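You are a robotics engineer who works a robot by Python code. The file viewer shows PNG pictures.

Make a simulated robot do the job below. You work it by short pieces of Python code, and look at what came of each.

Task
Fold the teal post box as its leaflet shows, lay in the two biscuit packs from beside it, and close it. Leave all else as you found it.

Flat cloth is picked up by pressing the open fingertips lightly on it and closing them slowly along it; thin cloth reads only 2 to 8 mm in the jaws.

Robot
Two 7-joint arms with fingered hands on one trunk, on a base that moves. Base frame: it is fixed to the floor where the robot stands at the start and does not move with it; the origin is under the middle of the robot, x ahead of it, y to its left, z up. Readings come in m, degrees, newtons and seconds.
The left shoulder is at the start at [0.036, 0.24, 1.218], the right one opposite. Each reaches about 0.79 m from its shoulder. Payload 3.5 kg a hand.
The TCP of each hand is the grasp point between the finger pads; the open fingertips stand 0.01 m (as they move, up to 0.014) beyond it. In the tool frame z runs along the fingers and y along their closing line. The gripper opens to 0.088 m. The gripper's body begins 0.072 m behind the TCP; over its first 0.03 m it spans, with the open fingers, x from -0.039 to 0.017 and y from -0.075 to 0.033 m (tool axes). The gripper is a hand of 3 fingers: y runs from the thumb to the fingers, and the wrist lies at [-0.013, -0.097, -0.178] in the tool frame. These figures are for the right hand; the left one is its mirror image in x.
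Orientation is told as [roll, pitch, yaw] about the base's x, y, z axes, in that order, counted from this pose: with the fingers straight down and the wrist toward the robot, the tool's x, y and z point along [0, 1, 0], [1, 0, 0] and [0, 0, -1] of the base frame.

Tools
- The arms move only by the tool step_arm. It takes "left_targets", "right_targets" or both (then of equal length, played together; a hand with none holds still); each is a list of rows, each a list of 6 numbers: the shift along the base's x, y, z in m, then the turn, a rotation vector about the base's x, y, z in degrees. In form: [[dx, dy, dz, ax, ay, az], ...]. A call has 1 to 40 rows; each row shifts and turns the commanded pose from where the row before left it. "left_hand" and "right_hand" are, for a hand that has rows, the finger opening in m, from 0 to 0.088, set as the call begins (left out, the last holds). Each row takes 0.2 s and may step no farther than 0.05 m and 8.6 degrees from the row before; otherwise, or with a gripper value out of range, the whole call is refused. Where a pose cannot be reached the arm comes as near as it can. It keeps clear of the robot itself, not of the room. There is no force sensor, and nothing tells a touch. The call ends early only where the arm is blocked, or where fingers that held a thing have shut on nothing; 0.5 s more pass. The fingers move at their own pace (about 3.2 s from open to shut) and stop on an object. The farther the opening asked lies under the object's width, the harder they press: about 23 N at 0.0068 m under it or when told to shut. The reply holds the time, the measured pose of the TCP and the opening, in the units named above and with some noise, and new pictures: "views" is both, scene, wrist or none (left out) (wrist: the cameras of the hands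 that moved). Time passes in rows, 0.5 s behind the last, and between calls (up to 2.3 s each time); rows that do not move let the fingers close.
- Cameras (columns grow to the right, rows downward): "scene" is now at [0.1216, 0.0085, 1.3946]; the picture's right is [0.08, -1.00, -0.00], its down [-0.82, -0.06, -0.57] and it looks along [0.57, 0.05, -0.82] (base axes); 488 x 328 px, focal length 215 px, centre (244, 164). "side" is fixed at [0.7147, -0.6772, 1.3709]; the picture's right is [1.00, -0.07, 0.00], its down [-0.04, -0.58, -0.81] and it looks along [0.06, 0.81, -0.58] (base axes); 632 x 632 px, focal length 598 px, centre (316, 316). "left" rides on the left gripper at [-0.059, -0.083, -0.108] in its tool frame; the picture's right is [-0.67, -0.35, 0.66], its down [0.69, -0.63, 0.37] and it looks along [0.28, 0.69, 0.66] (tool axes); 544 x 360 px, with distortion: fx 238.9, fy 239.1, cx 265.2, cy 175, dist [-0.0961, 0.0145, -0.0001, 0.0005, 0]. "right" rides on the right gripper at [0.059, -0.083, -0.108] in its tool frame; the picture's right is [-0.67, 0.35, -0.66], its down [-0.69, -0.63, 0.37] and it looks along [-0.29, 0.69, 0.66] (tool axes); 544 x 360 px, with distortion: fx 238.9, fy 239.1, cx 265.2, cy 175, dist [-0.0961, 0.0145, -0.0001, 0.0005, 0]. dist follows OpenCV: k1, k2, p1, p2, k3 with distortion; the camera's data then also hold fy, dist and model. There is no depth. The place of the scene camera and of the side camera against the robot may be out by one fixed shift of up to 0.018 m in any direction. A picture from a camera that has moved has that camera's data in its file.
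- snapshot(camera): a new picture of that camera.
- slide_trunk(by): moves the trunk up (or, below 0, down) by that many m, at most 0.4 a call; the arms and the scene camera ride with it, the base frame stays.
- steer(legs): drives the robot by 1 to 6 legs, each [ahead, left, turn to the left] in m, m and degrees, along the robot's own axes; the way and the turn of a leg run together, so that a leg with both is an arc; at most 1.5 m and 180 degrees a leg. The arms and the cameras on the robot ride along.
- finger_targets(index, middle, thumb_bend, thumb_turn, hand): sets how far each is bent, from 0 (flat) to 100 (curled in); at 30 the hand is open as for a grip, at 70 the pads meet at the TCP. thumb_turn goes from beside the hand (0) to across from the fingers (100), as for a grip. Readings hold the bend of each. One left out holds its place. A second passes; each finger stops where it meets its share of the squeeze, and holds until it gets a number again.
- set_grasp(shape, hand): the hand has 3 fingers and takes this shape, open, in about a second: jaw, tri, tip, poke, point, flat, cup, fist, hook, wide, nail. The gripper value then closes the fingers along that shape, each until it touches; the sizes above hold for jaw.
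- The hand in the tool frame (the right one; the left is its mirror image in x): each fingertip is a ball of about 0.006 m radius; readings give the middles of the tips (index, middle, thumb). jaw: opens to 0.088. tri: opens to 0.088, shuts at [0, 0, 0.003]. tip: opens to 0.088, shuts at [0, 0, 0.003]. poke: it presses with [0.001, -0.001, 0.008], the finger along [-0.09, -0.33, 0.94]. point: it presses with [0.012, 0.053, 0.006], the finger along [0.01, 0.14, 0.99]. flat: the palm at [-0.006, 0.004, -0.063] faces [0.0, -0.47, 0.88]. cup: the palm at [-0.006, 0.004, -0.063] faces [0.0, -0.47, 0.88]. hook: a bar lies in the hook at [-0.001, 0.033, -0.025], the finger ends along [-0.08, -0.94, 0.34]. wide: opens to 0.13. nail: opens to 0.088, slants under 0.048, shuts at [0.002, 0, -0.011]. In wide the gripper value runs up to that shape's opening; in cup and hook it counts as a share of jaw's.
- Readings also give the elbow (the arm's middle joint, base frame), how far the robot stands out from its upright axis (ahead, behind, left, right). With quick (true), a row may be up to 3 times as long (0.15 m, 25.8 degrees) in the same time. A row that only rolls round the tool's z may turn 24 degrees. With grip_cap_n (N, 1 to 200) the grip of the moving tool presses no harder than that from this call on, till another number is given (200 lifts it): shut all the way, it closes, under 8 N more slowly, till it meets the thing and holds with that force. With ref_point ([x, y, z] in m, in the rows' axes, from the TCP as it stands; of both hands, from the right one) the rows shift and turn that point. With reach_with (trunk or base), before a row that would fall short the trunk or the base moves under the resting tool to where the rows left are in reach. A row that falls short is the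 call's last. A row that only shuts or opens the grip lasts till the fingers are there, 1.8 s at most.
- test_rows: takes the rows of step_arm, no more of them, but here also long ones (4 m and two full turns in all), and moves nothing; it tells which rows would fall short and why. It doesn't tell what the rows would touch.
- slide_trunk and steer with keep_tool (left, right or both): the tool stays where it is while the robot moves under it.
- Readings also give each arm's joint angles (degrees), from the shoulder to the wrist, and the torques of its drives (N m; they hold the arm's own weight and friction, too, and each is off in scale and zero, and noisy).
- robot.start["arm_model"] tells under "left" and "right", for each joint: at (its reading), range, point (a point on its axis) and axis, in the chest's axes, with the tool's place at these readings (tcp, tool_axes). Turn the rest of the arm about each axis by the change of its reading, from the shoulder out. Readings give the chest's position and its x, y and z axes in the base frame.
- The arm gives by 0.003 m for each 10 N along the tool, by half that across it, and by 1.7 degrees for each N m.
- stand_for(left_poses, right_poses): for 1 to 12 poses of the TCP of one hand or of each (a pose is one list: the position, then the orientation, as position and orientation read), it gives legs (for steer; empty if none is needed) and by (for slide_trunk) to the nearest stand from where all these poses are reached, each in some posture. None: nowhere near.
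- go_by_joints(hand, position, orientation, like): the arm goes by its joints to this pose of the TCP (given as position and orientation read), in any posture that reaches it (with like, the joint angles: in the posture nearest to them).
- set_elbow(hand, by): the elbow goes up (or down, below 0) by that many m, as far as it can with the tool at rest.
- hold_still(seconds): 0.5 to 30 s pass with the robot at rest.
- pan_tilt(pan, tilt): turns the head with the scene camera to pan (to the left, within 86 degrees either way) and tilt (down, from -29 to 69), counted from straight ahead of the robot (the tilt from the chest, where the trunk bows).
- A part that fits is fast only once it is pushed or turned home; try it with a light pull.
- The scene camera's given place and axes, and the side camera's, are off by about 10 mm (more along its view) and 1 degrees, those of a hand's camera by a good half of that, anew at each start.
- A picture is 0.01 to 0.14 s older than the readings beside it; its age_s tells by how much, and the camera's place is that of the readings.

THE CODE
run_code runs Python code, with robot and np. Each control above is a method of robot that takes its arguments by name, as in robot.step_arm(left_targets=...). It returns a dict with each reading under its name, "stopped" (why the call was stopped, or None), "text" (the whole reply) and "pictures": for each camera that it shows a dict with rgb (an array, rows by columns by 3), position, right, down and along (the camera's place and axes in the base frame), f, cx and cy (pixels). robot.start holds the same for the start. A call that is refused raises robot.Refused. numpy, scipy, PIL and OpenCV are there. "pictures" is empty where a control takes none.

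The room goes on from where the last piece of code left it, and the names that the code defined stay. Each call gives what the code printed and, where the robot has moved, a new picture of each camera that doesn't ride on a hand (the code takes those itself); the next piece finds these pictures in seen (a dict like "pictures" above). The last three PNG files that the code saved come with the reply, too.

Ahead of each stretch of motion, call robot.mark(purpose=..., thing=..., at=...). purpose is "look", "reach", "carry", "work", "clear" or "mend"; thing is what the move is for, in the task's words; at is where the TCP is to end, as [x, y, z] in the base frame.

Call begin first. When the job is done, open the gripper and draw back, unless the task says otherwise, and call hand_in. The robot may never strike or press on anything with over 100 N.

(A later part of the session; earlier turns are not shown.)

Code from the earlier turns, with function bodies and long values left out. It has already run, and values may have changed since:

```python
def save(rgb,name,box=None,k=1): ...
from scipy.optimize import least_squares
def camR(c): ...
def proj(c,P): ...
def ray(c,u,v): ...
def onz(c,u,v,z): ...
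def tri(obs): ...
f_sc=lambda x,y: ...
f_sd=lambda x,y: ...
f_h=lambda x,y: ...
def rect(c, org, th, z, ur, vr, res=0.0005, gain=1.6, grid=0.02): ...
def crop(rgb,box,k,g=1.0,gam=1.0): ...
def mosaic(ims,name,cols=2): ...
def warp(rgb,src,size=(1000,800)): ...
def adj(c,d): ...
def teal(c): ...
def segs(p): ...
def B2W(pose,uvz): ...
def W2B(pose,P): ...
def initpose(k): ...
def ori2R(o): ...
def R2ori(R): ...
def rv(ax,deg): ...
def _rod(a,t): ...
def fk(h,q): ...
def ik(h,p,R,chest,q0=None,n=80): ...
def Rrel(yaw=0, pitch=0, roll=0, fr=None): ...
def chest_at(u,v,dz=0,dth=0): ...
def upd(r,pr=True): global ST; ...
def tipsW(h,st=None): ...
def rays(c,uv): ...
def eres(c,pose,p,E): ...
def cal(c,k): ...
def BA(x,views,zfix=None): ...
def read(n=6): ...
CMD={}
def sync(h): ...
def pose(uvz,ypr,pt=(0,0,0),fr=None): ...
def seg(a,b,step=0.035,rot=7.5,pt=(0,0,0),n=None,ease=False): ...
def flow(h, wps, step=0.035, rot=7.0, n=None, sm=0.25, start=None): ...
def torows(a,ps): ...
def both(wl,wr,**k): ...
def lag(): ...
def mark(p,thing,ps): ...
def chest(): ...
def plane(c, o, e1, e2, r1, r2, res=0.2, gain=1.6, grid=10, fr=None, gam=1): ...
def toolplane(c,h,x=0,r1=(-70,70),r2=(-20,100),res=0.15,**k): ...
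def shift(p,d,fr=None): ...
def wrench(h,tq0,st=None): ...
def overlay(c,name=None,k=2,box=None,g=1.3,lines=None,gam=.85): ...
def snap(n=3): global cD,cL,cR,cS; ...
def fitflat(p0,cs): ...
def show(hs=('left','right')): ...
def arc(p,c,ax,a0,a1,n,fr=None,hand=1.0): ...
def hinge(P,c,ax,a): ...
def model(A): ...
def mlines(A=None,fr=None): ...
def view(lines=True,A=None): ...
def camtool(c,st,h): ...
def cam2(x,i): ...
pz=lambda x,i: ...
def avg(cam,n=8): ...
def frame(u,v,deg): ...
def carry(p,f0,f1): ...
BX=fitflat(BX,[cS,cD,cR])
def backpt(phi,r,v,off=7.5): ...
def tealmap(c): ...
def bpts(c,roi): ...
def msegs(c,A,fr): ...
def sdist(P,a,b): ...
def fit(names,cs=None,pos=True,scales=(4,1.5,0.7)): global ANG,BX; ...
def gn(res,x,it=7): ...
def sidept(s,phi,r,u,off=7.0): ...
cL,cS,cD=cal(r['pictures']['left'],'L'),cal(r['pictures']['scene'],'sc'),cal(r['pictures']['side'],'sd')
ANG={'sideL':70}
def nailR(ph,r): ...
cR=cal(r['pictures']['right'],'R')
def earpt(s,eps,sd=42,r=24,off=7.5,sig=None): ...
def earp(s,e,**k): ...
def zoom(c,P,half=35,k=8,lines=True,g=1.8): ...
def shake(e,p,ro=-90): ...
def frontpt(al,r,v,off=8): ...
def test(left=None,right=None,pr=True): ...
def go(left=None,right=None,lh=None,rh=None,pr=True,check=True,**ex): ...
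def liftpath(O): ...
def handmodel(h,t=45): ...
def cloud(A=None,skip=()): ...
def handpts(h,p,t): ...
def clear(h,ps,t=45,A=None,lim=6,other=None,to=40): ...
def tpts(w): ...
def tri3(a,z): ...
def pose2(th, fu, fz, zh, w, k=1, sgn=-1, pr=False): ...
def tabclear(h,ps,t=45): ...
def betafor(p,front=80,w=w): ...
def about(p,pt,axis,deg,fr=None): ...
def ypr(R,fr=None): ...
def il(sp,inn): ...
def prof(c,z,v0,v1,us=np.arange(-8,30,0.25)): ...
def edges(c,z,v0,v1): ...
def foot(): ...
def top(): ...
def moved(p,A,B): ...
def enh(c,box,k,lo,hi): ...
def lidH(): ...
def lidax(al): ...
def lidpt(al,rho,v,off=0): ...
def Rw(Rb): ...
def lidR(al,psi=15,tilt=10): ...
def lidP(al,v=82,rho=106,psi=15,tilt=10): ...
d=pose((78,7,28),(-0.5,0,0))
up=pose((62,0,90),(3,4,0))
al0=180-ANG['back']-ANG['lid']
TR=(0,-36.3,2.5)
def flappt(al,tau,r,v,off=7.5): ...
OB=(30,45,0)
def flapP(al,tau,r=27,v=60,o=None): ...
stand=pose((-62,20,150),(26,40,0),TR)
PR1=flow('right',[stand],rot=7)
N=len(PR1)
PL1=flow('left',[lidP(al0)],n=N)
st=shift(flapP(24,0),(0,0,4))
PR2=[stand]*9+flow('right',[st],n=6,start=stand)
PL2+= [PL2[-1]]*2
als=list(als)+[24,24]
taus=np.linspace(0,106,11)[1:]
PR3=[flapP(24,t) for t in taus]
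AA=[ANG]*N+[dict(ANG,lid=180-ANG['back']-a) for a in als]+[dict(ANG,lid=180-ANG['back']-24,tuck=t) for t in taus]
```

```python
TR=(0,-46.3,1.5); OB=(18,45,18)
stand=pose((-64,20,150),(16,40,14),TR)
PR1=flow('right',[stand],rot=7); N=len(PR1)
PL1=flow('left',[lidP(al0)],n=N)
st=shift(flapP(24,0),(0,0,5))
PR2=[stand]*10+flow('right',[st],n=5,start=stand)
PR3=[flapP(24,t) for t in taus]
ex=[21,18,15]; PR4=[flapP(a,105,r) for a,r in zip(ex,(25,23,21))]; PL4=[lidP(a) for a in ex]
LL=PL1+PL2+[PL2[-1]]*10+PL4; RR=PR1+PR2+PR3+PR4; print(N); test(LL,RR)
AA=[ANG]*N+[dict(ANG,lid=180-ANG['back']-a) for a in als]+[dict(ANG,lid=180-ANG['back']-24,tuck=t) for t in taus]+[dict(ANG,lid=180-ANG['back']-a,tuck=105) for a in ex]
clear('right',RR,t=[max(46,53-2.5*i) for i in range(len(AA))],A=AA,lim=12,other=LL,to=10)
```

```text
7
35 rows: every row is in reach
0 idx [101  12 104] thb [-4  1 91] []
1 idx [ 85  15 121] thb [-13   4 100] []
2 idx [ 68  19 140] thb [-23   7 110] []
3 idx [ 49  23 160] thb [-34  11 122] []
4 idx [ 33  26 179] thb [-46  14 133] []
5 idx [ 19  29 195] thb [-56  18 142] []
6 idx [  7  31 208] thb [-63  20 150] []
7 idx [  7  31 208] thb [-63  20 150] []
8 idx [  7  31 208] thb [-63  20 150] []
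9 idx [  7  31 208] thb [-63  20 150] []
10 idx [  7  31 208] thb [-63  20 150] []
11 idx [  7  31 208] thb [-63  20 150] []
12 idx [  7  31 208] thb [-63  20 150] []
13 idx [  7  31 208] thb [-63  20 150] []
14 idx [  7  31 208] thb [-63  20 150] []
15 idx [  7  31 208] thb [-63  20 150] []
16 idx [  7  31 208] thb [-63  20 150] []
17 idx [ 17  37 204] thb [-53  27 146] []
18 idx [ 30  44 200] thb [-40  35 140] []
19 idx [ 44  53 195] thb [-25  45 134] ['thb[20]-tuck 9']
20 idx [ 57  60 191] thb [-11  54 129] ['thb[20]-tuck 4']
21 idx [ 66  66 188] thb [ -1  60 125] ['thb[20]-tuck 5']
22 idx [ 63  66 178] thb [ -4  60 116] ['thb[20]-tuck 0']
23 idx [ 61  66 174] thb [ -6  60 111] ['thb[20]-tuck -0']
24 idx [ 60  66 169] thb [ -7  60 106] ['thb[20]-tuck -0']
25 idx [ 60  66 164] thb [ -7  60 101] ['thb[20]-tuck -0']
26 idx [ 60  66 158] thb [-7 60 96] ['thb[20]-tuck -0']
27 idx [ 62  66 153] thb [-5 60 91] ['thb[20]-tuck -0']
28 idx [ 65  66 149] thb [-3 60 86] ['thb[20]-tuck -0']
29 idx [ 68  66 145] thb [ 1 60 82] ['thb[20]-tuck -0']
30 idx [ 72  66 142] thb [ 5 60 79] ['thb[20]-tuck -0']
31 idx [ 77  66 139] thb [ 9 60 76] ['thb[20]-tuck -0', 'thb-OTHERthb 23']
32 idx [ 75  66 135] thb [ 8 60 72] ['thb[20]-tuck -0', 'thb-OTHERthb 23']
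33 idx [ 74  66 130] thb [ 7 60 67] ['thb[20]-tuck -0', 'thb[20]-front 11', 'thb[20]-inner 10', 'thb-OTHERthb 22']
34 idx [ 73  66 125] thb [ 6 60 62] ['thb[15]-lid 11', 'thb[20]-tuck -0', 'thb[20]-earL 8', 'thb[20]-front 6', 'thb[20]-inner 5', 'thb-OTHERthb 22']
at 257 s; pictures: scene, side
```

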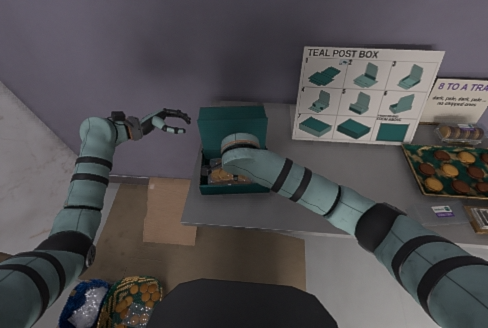

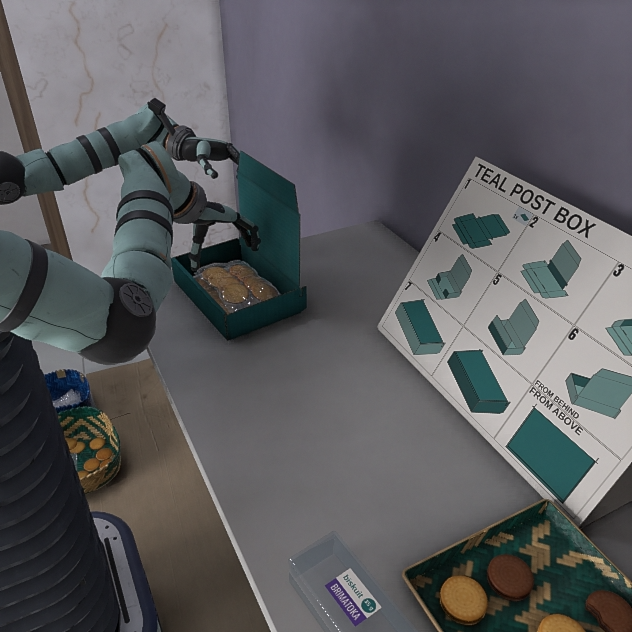

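```python
mark('reach','lid of the teal post box',PL1[-1]); go(left=PL1,right=PR1,lh=0.018,rh=0.08)
mark('work','lid of the teal post box',PL2[-1]); go(left=[PL1[-1]]*4+PL2,right=[stand]*4+PR2,lh=0.0,grip_cap_n=15)
snap(3); ANG.update(lid=180-ANG['back']-24,tuck=0); fit(['back','lid','tuck']); view()
```

```text
t 259.5 stopped None
  left tcp [139.4  81.3 155.4] ori [-75.7, 4.3, 19.6] w 0.0172 jaw [62.0, 62.0, 63.0, 100.0]
     tips [[153.9, 74.1, 158.8], [153.1, 78.2, 144.5], [124.4, 81.6, 155.8]] tool [[-5.6, 15.2, 3.4], [9.3, 14.8, 3.1], [0.1, -14.8, 2.3]]
     q [27, 14, 9, 77, 100, -75, 36] tq [11.32, 3.76, 1.41, 4.75, 0.49, 0.28, -0.08]
  right tcp [-32.4  21.4 179.8] ori [17.9, -38.0, 33.9] w 0.081 wide [35.0, 34.0, 33.0, 98.0]
     tips [[1.1, 30.2, 203.8], [8.0, 17.4, 202.6], [-67.4, 19.0, 150.0]] tool [[5.2, 41.7, 3.9], [-8.9, 45.6, 4.1], [-0.2, -46.0, 1.9]]
     q [35, 23, -67, 124, -5, -82, 103] tq [7.68, -0.63, 3.6, 3.72, -0.4, 0.0, 0.15]
  lag left [-1.6 -0.9 -0.1] [-0.23  0.35 -0.04]
  lag right [-3.5 -1.4 -0.2] [-0.22  0.55 -0.04]
t 264.6 stopped None
  left tcp [40.1 83.1 93.8] ori [-57.0, -61.9, 9.5] w 0.0 jaw [70.0, 70.0, 70.0, 100.0]
     tips [[36.7, 78.2, 99.9], [50.4, 81.9, 93.7], [38.8, 81.8, 90.3]] tool [[-6.7, 4.6, 2.5], [8.8, 4.7, 2.9], [-0.1, -3.5, 1.9]]
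     q [12, 6, 10, 72, 143, -85, -59] tq [7.73, 2.52, 0.37, 4.32, 0.34, 0.01, 0.0]
  right tcp [ 28.2  57.3 155.2] ori [24.7, -41.8, 30.5] w 0.0809 wide [34.0, 34.0, 33.0, 98.0]
     tips [[61.3, 64.4, 183.1], [67.3, 51.7, 180.0], [-4.9, 57.2, 123.2]] tool [[5.3, 43.4, 3.9], [-8.9, 45.6, 4.1], [-0.2, -46.0, 1.9]]
     q [40, 18, -68, 105, -17, -67, 112] tq [8.15, -0.98, 3.51, 3.37, -0.35, 0.06, 0.22]
  lag left [-1.6  0.9  1.1] [-0.36 -0.01  0.32]
  lag right [-3.1 -3.  -2.1] [-0.05  0.46  0.35]
fit {'sideL': 89.6, 'back': 91.0, 'sideR': 91.3, 'earR': 89.0, 'earL': 88.0, 'lid': 63.7, 'front': 91.0, 'spine': 90.0, 'tuck': 3.4} box [-14.8  25.5] 4.93 moved [-2.9  2.6 -2.1] [405, 204, 91, 322]
at 265 s; pictures: scene, side, a.png, b.png, c.png
```

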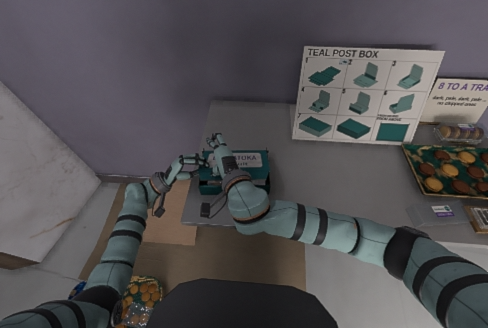

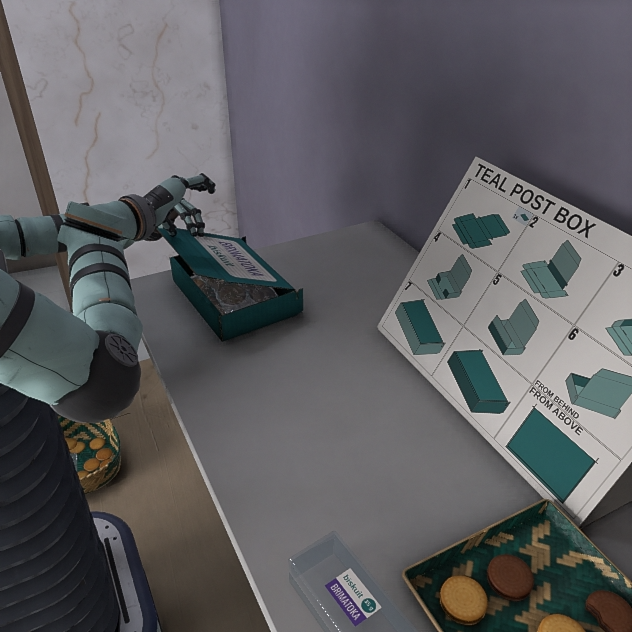

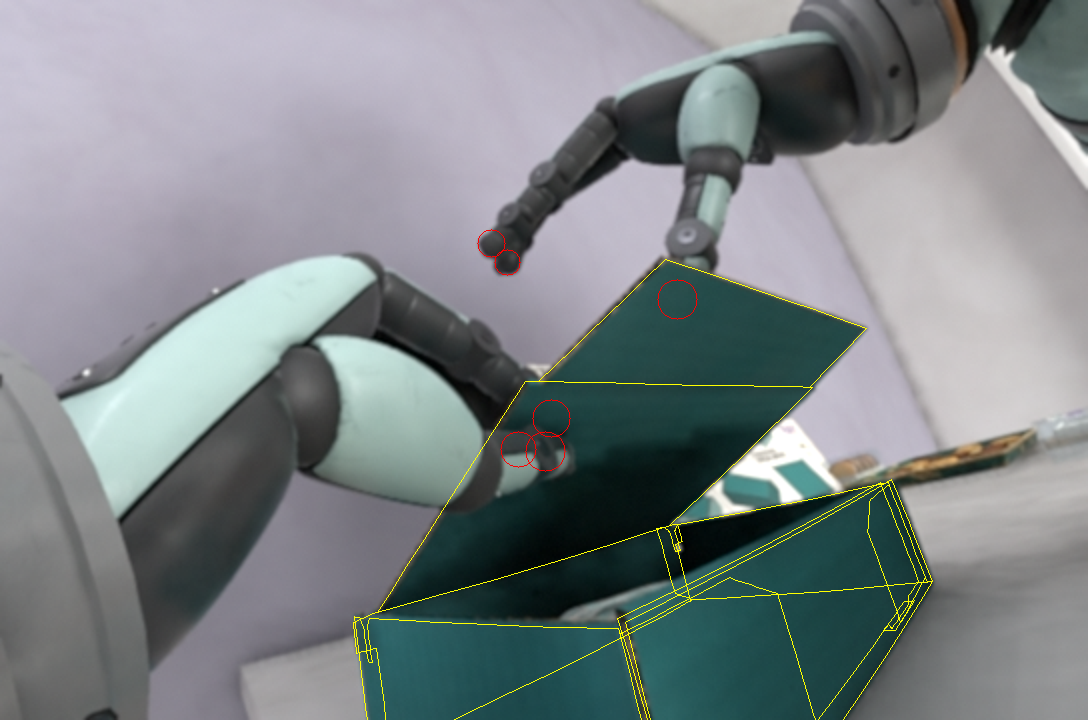

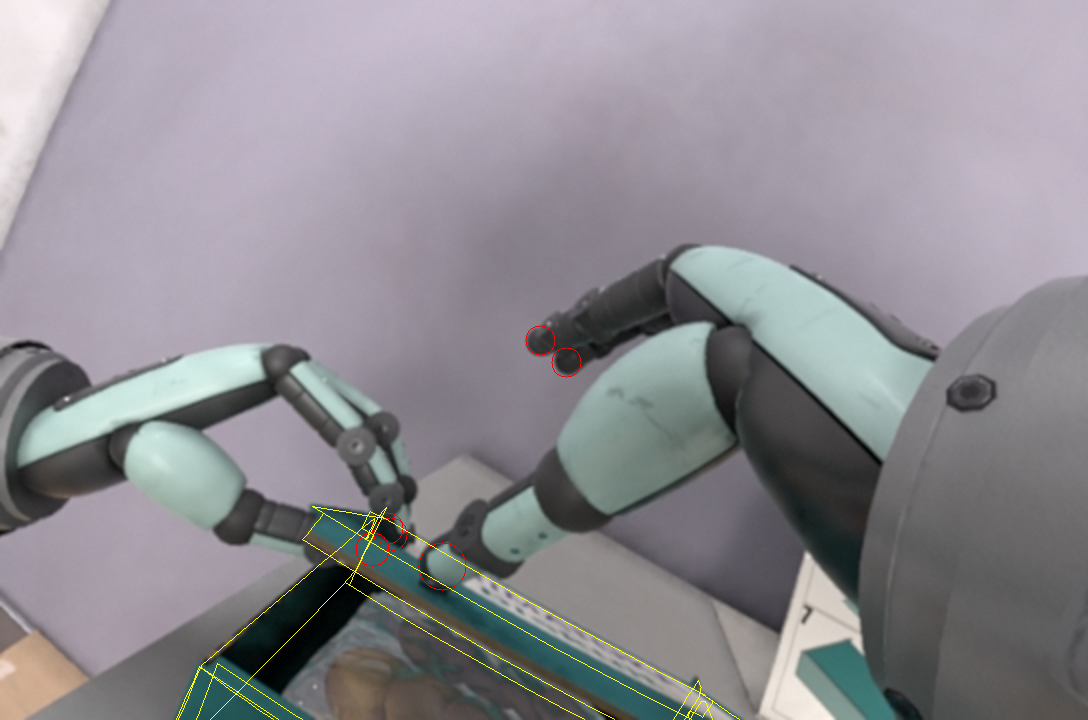

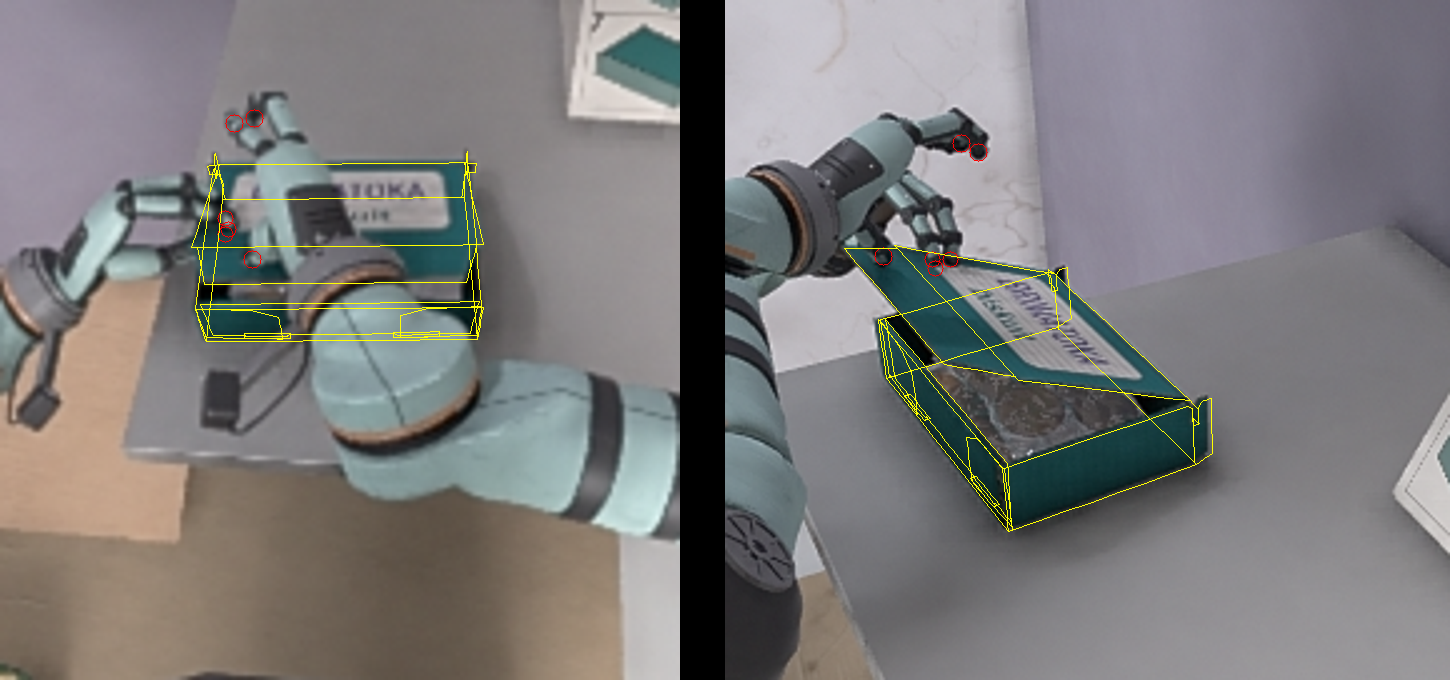

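```python
al=180-ANG['back']-ANG['lid']; print(al)
PR3=[shift(flapP(al,t,28),(2,3,1)) for t in np.linspace(0,106,13)[1:]]
mark('work','tuck flap of the lid',PR3[-1]); go(right=PR3)
snap(3); ANG.update(tuck=102); fit(['back','lid','tuck']); show(['left']); view(); print(model(ANG)['tuck'].round(1))
```

```text
25.299999999999997
t 267.5 stopped None
  right tcp [ 39.9  60.6 111.5] ori [24.6, -41.4, 28.5] w 0.0772 wide [34.0, 34.0, 38.0, 98.0]
     tips [[73.4, 67.9, 139.2], [79.2, 55.1, 136.1], [7.5, 60.6, 80.7]] tool [[5.3, 43.5, 4.0], [-8.9, 45.6, 4.1], [-0.1, -44.7, 1.8]]
     q [39, 14, -70, 95, -25, -63, 118] tq [9.12, 0.32, 4.4, 2.09, -0.33, -0.43, 0.06]
  lag left [-0.  -1.5 -0.4] [-0.31 -0.02  0.4 ]
  lag right [-1.7 -2.4 -0.2] [-0.15  0.85  0.41]
fit {'sideL': 89.6, 'back': 88.1, 'sideR': 91.3, 'earR': 89.0, 'earL': 88.0, 'lid': 68.4, 'front': 91.0, 'spine': 90.0, 'tuck': 86.5} box [-6.7 32.1] 3.69 moved [ 8.7  5.9 -1.2] [244, 148, 128, 280]
t 267.5 stopped None
  left tcp [31.1 74.3 92.3] ori [-56.9, -61.9, 9.5] w 0.0 jaw [71.0, 69.0, 70.0, 100.0]
     tips [[27.9, 70.4, 97.2], [42.8, 72.9, 93.2], [30.9, 72.0, 87.5]] tool [[-5.9, 3.4, 1.6], [9.3, 6.3, 3.7], [1.0, -4.0, 3.3]]
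     q [12, 6, 11, 71, 143, -85, -59] tq [8.02, 1.32, -0.23, 5.54, 0.98, -0.62, 0.22]
[[ 19.2  96.  101.3]
 [  0.1  85.   63.9]
 [  0.1 -85.   63.9]
 [ 19.2 -96.  101.3]]
at 267 s; pictures: scene, side, a.png, b.png, c.png
```

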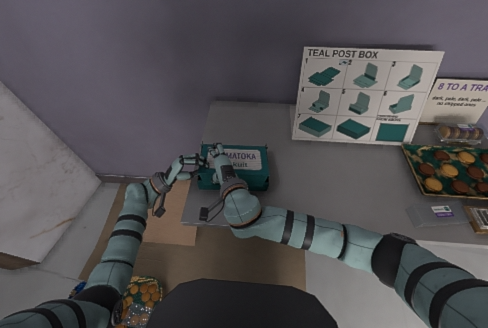

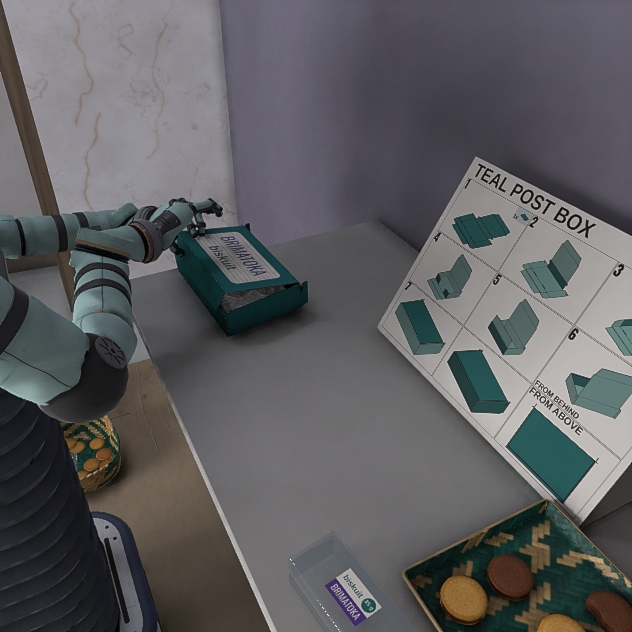

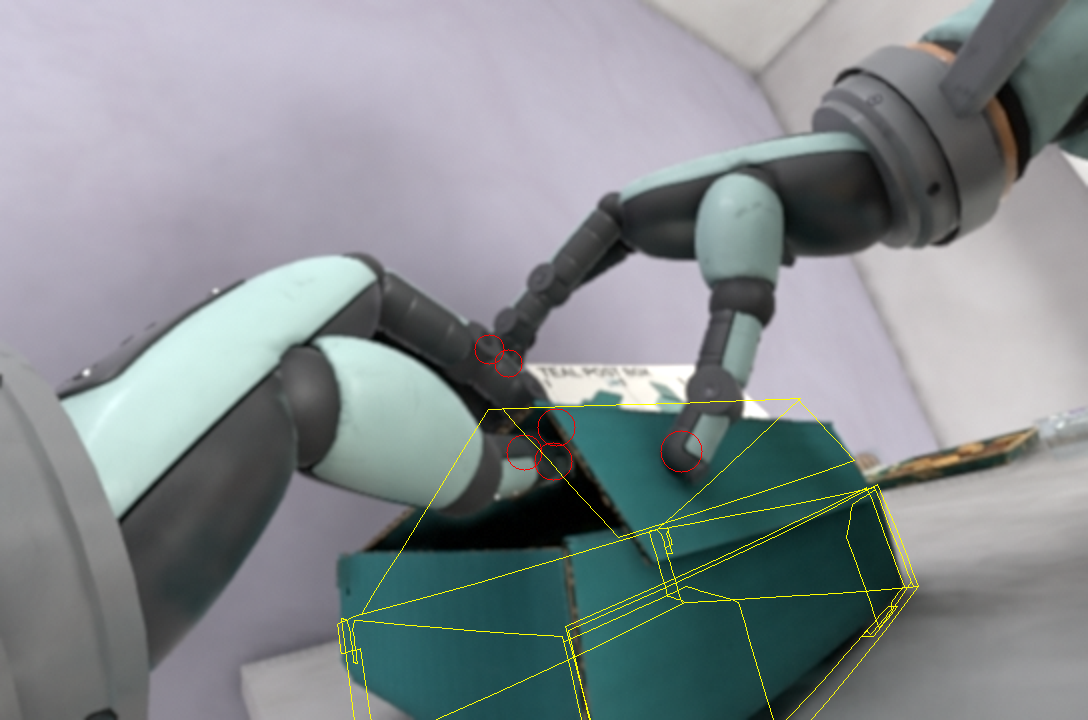

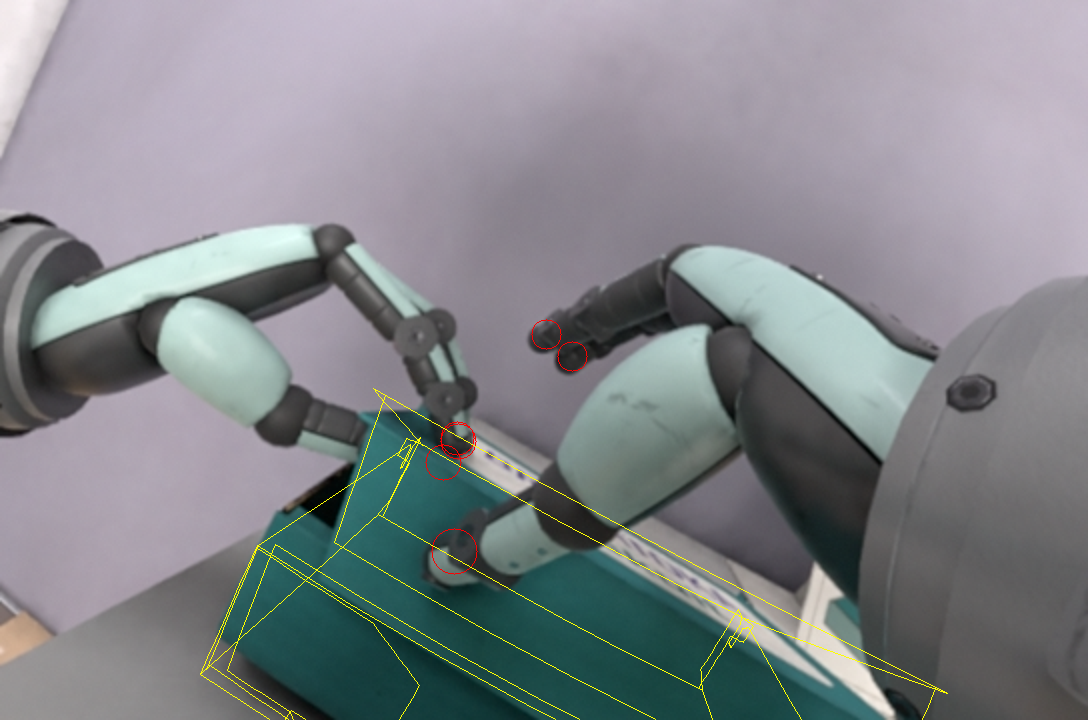

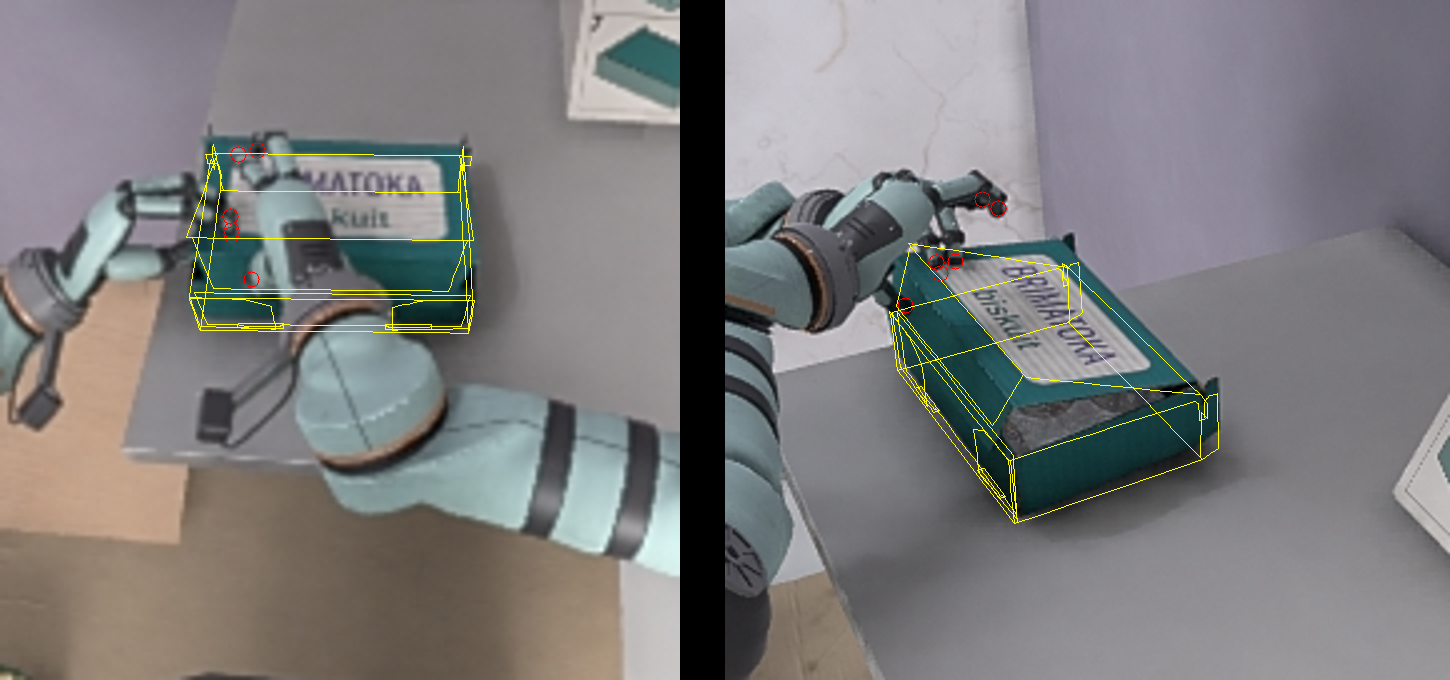

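```python
snap(5)
overlay(cL,'a.png',4,(150,150,460,360),2.0,None); overlay(cR,'b.png',4,(90,170,470,360),2.0,None)
mosaic([overlay(cD,None,6,(160,200,320,350),1.9,None),overlay(cS,None,9,(185,125,280,205),1.9,None)],'c.png')
```

```text
at 267 s; pictures: a.png, b.png, c.png
```

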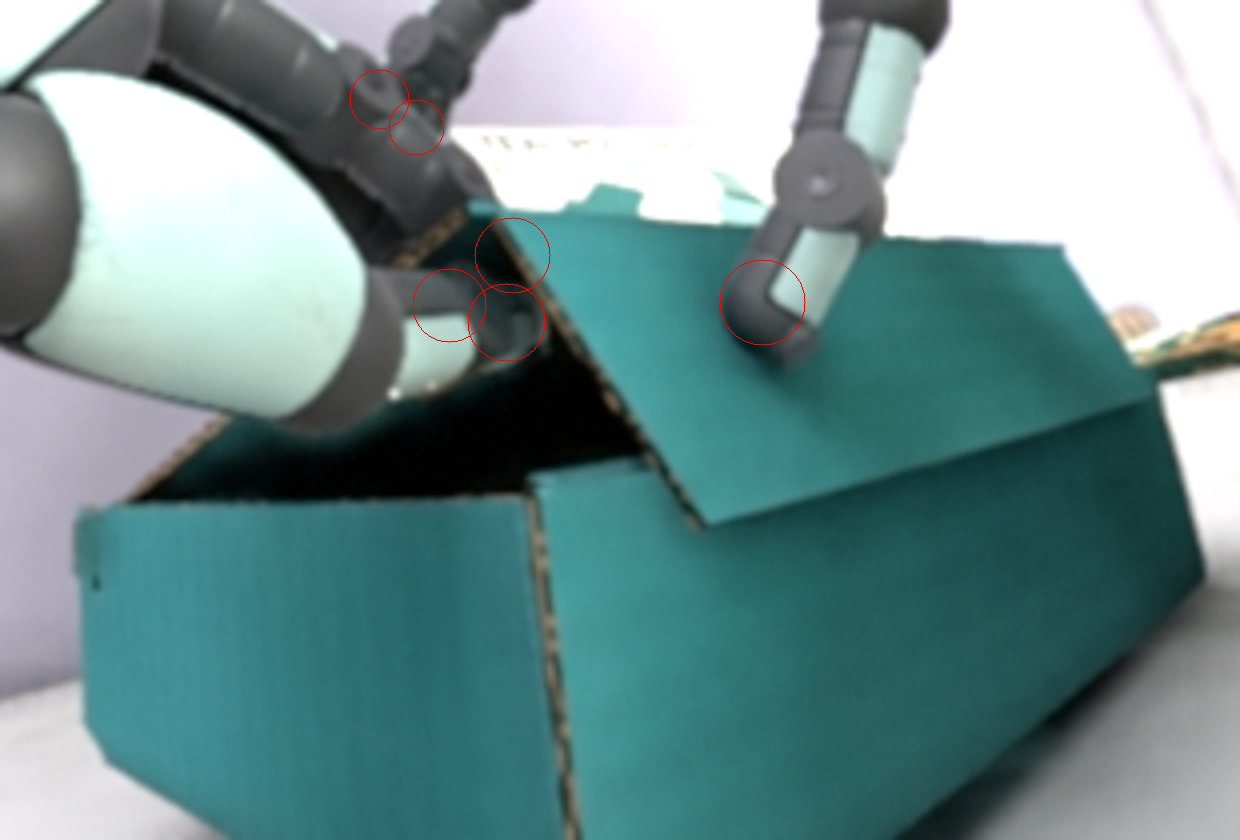

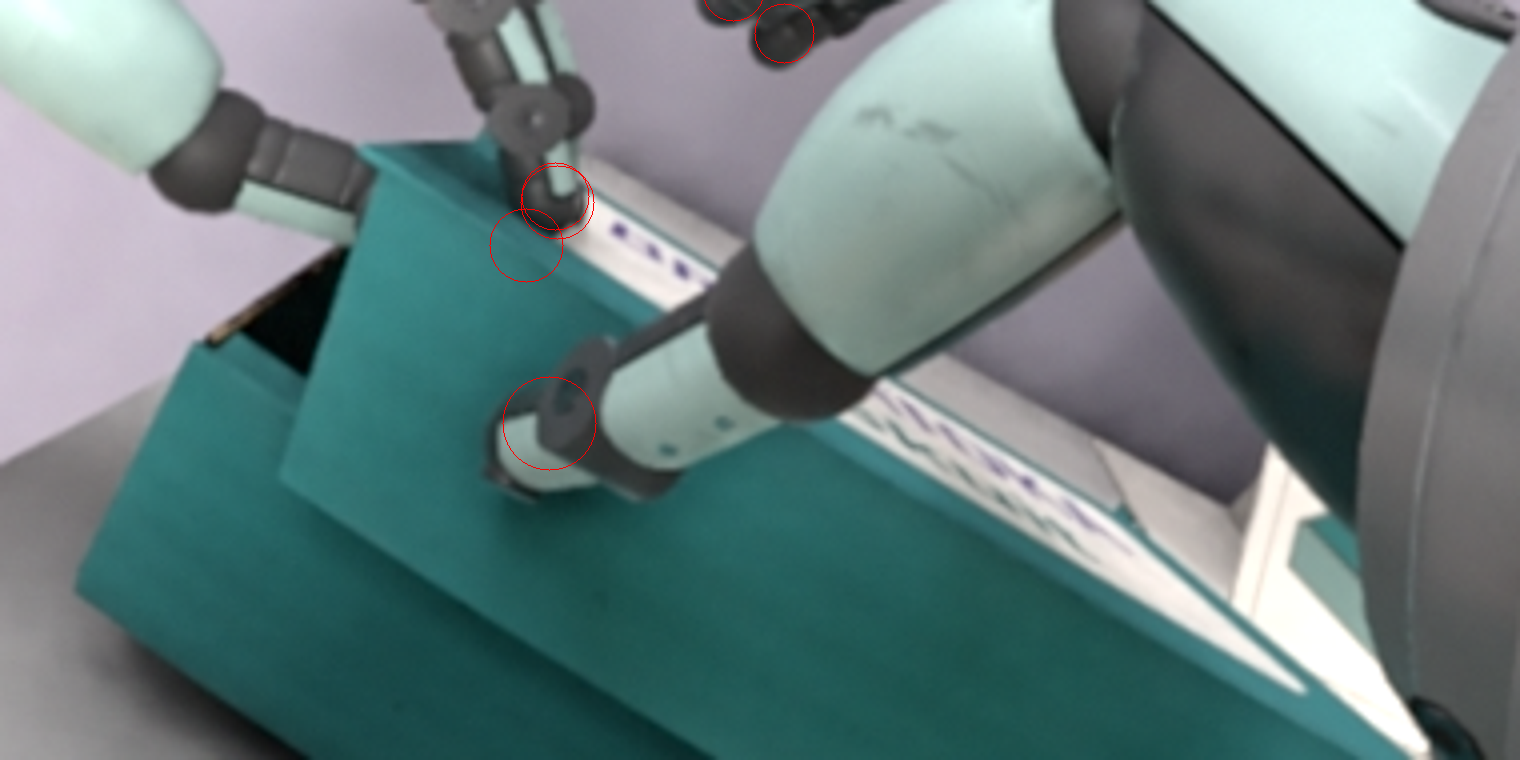

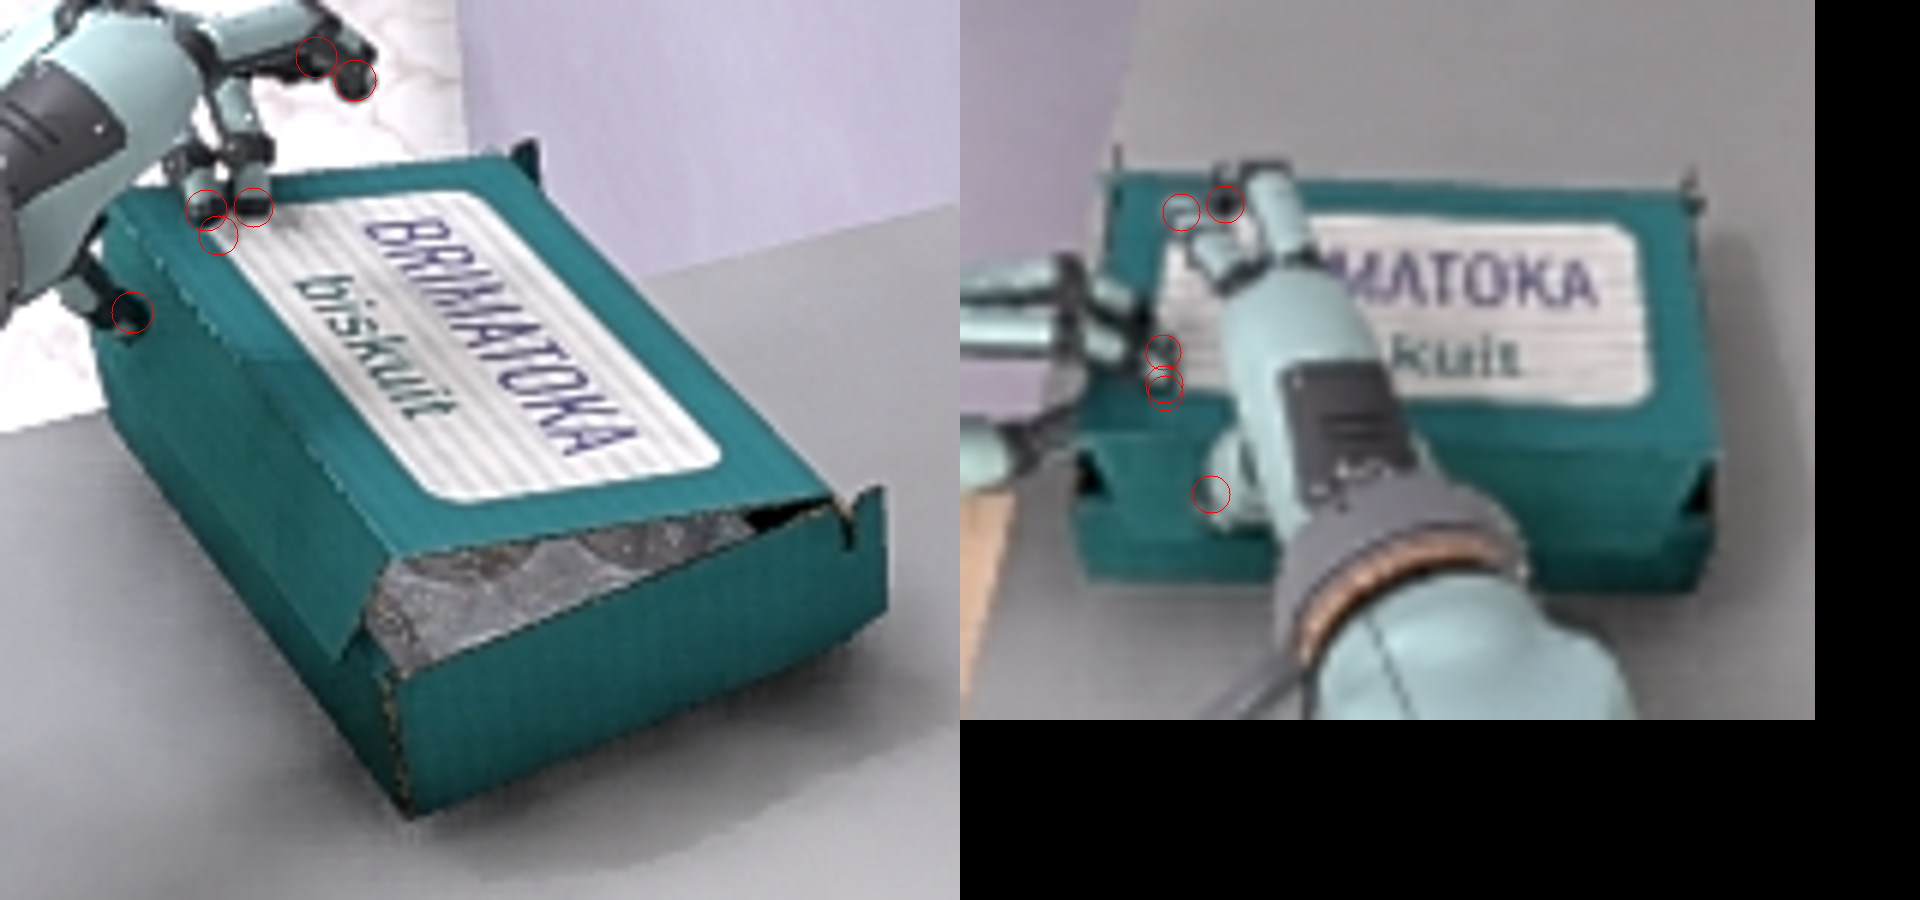

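```python
if 'model0' not in globals(): model0=model
def tilt(A,P):
    Q=rv([1,0,0],A.get('ro',0))@rv([0,1,0],-A.get('pi',0)); o=np.array([0,-105,0.]); return (np.asarray(P,float)-o)@Q.T+o+np.array([0,0,A.get('dz',0)])
def model(A): return {k:tilt(A,P) for k,P in model0(A).items()}
obs=[(cL,4,(150,150),[('lid',1,468,205),('tuck',1,705,525),('front',1,530,480),('front',3,1203,575),('lid',2,1062,247)]),
     (cR,4,(90,170),[('lid',1,358,148),('tuck',1,281,478),('front',1,197,345),('front',0,78,590)]),
     (cD,6,(160,200),[('lid',2,397,560),('tuck',2,340,662),('front',3,412,818),('front',2,390,678),('sideR',7,885,487),('sideL',7,540,140),('lid',3,832,497)])]
def un6(x):
    o=B2W(BX,[[x[0],x[1]]])[0]; return dict(ANG,ro=x[3],pi=x[4],dz=x[5],lid=x[6],tuck=x[7],back=88.5),[float(o[0]),float(o[1]),BX[2]+np.radians(x[2]),BX[3]]
def res6(x):
    A,fr=un6(x); M=model(A)
    return np.concatenate([proj(c,B2W(fr,[M[k][i]]))[0]-(np.array([a,b])/s+o) for c,s,o,L in obs for k,i,a,b in L])
sol=least_squares(res6,[0,0,0,3,6,0,75,70]); print(sol.x.round(1),abs(sol.fun).max())
ANG,BX=un6(sol.x); fit(['ro','pi','dz','back','lid','tuck']); show(); view(); print(model(ANG)['tuck'].round(1),model(ANG)['front'].round(1))
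tabclear('left',[CMD['left']])
```

```text
[ 3.5  1.3  1.2  4.   4.8  1.5 77.2 81.2] 4.215928386373349
fit {'sideL': 89.6, 'back': 89.6, 'sideR': 91.3, 'earR': 89.0, 'earL': 88.0, 'lid': 75.1, 'front': 91.0, 'spine': 90.0, 'tuck': 82.0, 'ro': 4.0, 'pi': 4.1, 'dz': 1.5} box [-3.5 33.6] 4.76 moved [-0.3  0.1 -0.1] [243, 148, 126, 281]
t 267.5 stopped None
  left tcp [29.3 72.4 92.3] ori [-56.9, -61.9, 9.5] w 0.0 jaw [71.0, 69.0, 70.0, 100.0]
     tips [[26.0, 68.7, 97.2], [41.0, 70.8, 93.2], [29.0, 70.2, 87.5]] tool [[-5.9, 3.4, 1.6], [9.3, 6.3, 3.7], [1.0, -4.0, 3.3]]
     q [12, 6, 11, 71, 143, -85, -59] tq [8.02, 1.32, -0.23, 5.54, 0.98, -0.62, 0.22]
  right tcp [ 27.9  53.6 111.5] ori [24.6, -41.4, 28.5] w 0.0772 wide [34.0, 34.0, 38.0, 98.0]
     tips [[61.3, 60.9, 139.2], [67.1, 48.2, 136.1], [-4.6, 53.4, 80.7]] tool [[5.3, 43.5, 4.0], [-8.9, 45.6, 4.1], [-0.1, -44.7, 1.8]]
     q [39, 14, -70, 95, -25, -63, 118] tq [9.12, 0.32, 4.4, 2.09, -0.33, -0.43, 0.06]
[[   5.7   89.6   99.8]
 [  -8.1   81.4   59.4]
 [  -8.1  -88.2   47.6]
 [   5.7 -101.9   86.4]] [[  -0.6  104.4   16.9]
 [  -3.2  101.    65.7]
 [  -3.2 -108.5   51.1]
 [  -0.6 -105.1    2.3]]
table [52]
at 267 s; pictures: a.png, b.png, c.png
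```

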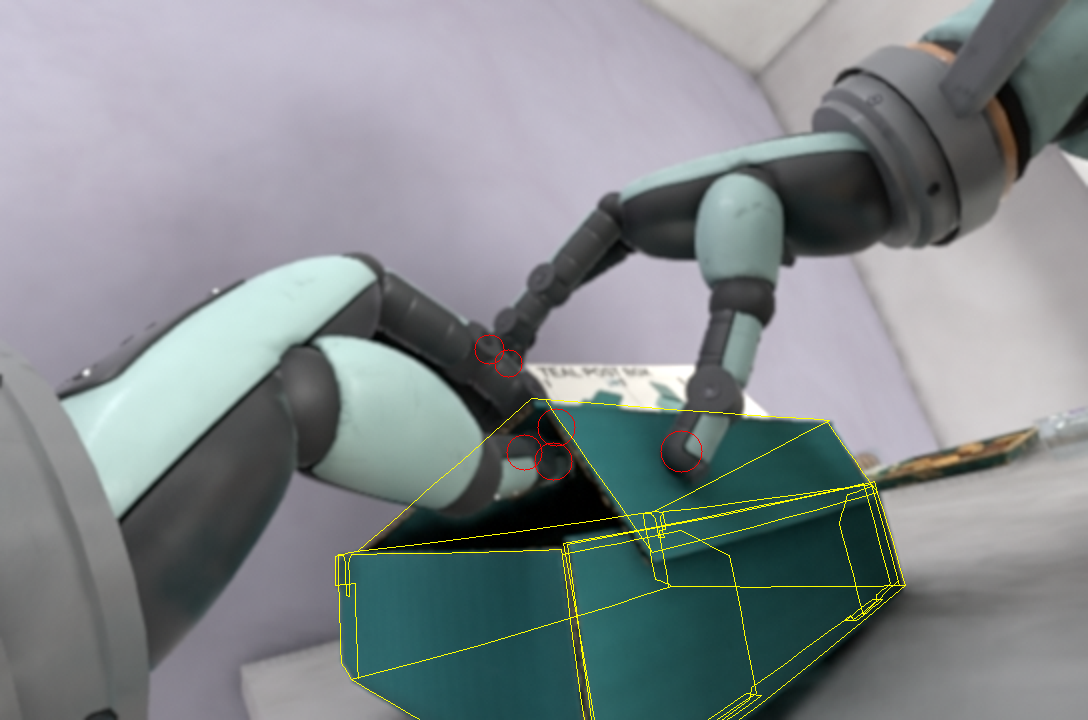

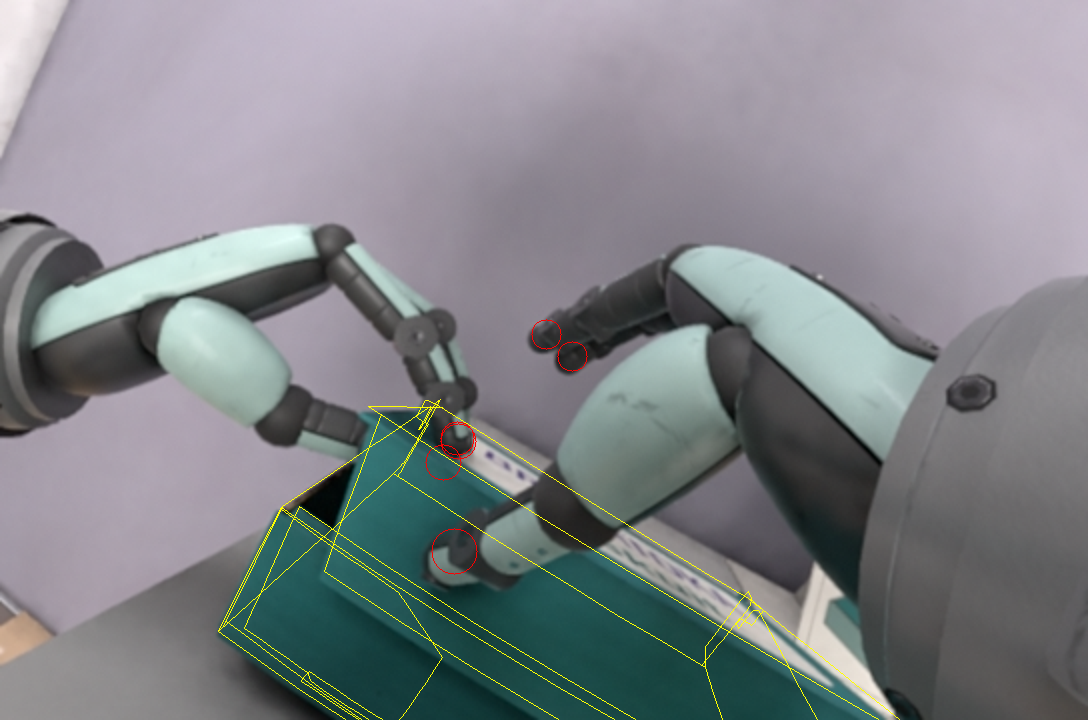

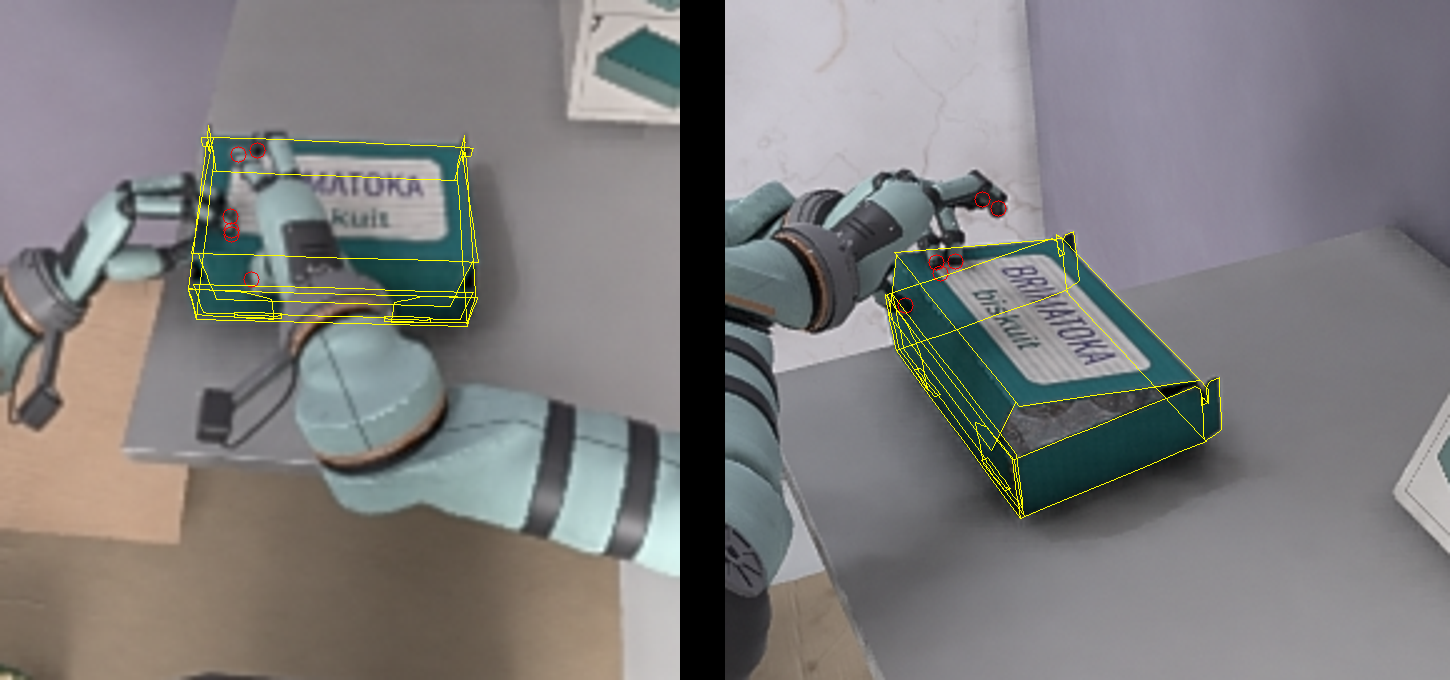

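```python
ANG.update(ro=0,pi=0,dz=0,back=88.5)
pl=pose(tuple(lidpt(27,106,77)),lidR(30,15,-2)); pr_=shift(flapP(27,78,25,75),(2,2,0))
PL=flow('left',[pl],n=7); PR=flow('right',[pr_],n=7)
tabclear('left',PL); clear('right',PR[-1:],t=46,A=dict(ANG,lid=64.5,tuck=78),lim=12,other=[pl],to=10)
mark('mend','lid of the teal post box',pl); go(left=PL,right=PR)
snap(3); ANG.update(lid=64.5,tuck=78); fit(['ro','pi','dz','back','lid','tuck'],scales=(8,4,1.5,0.7)); show(); view(); print(model(ANG)['tuck'].round(1),model(ANG)['front'].round(1))
```

```text
table [50, 49, 47, 46, 44, 43, 42]
0 idx [ 70  83 156] thb [ 3 77 94] ['thb[20]-tuck -2', 'thb-OTHERthb 15']
t 269.4 stopped None
  left tcp [41.1 78.2 98.2] ori [-78.3, -60.5, 31.0] w 0.0 jaw [71.0, 70.0, 70.0, 100.0]
     tips [[40.6, 74.1, 104.6], [51.6, 78.0, 97.8], [38.8, 75.9, 95.8]] tool [[-4.6, 5.2, 3.2], [8.9, 4.8, 2.8], [-1.4, -3.3, 1.9]]
     q [14, 3, 14, 64, 151, -88, -60] tq [7.97, 1.69, -0.13, 4.74, 0.39, -0.29, 0.1]
  right tcp [ 32.8  75.1 125.1] ori [24.6, -41.6, 28.5] w 0.0789 wide [34.0, 34.0, 36.0, 97.0]
     tips [[66.1, 82.4, 152.9], [72.0, 69.7, 149.8], [3.0, 76.5, 95.2]] tool [[5.3, 43.5, 4.0], [-8.9, 45.6, 4.1], [0.9, -42.1, 3.3]]
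     q [41, 11, -69, 93, -23, -65, 117] tq [8.67, -1.87, 3.66, 3.72, -0.33, -0.04, 0.16]
  lag left [-2.3  1.   0.5] [ 0.06 -0.03  0.13]
  lag right [-3.1 -2.  -0.8] [-0.13  0.65  0.58]
fit {'sideL': 89.6, 'back': 87.4, 'sideR': 91.3, 'earR': 89.0, 'earL': 88.0, 'lid': 66.3, 'front': 91.0, 'spine': 90.0, 'tuck': 83.7, 'ro': 0.1, 'pi': -0.8, 'dz': 3.3} box [-7.1 29.9] 4.26 moved [-3.9 -3.4 -0.5] [377, 190, 77, 292]
t 269.4 stopped None
  left tcp [44.3 82.  98.2] ori [-78.3, -60.5, 31.0] w 0.0 jaw [71.0, 70.0, 70.0, 100.0]
     tips [[43.8, 77.9, 104.6], [54.7, 81.8, 97.8], [41.9, 79.6, 95.8]] tool [[-4.6, 5.2, 3.2], [8.9, 4.8, 2.8], [-1.4, -3.3, 1.9]]
     q [14, 3, 14, 64, 151, -88, -60] tq [7.97, 1.69, -0.13, 4.74, 0.39, -0.29, 0.1]
  right tcp [ 36.   78.8 125.1] ori [24.6, -41.6, 28.5] w 0.0789 wide [34.0, 34.0, 36.0, 97.0]
     tips [[69.2, 86.5, 152.9], [75.2, 73.8, 149.8], [6.2, 80.0, 95.2]] tool [[5.3, 43.5, 4.0], [-8.9, 45.6, 4.1], [0.9, -42.1, 3.3]]
     q [41, 11, -69, 93, -23, -65, 117] tq [8.67, -1.87, 3.66, 3.72, -0.33, -0.04, 0.16]
[[ 23.9  95.8 110.3]
 [  0.8  84.9  75.3]
 [  0.8 -85.1  75. ]
 [ 23.9 -96.2 110. ]] [[  -0.5  105.     4.5]
 [   1.1  104.9   53.4]
 [   1.1 -105.1   53.1]
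 [  -0.5 -105.     4.1]]
at 269 s; pictures: scene, side, a.png, b.png, c.png
```

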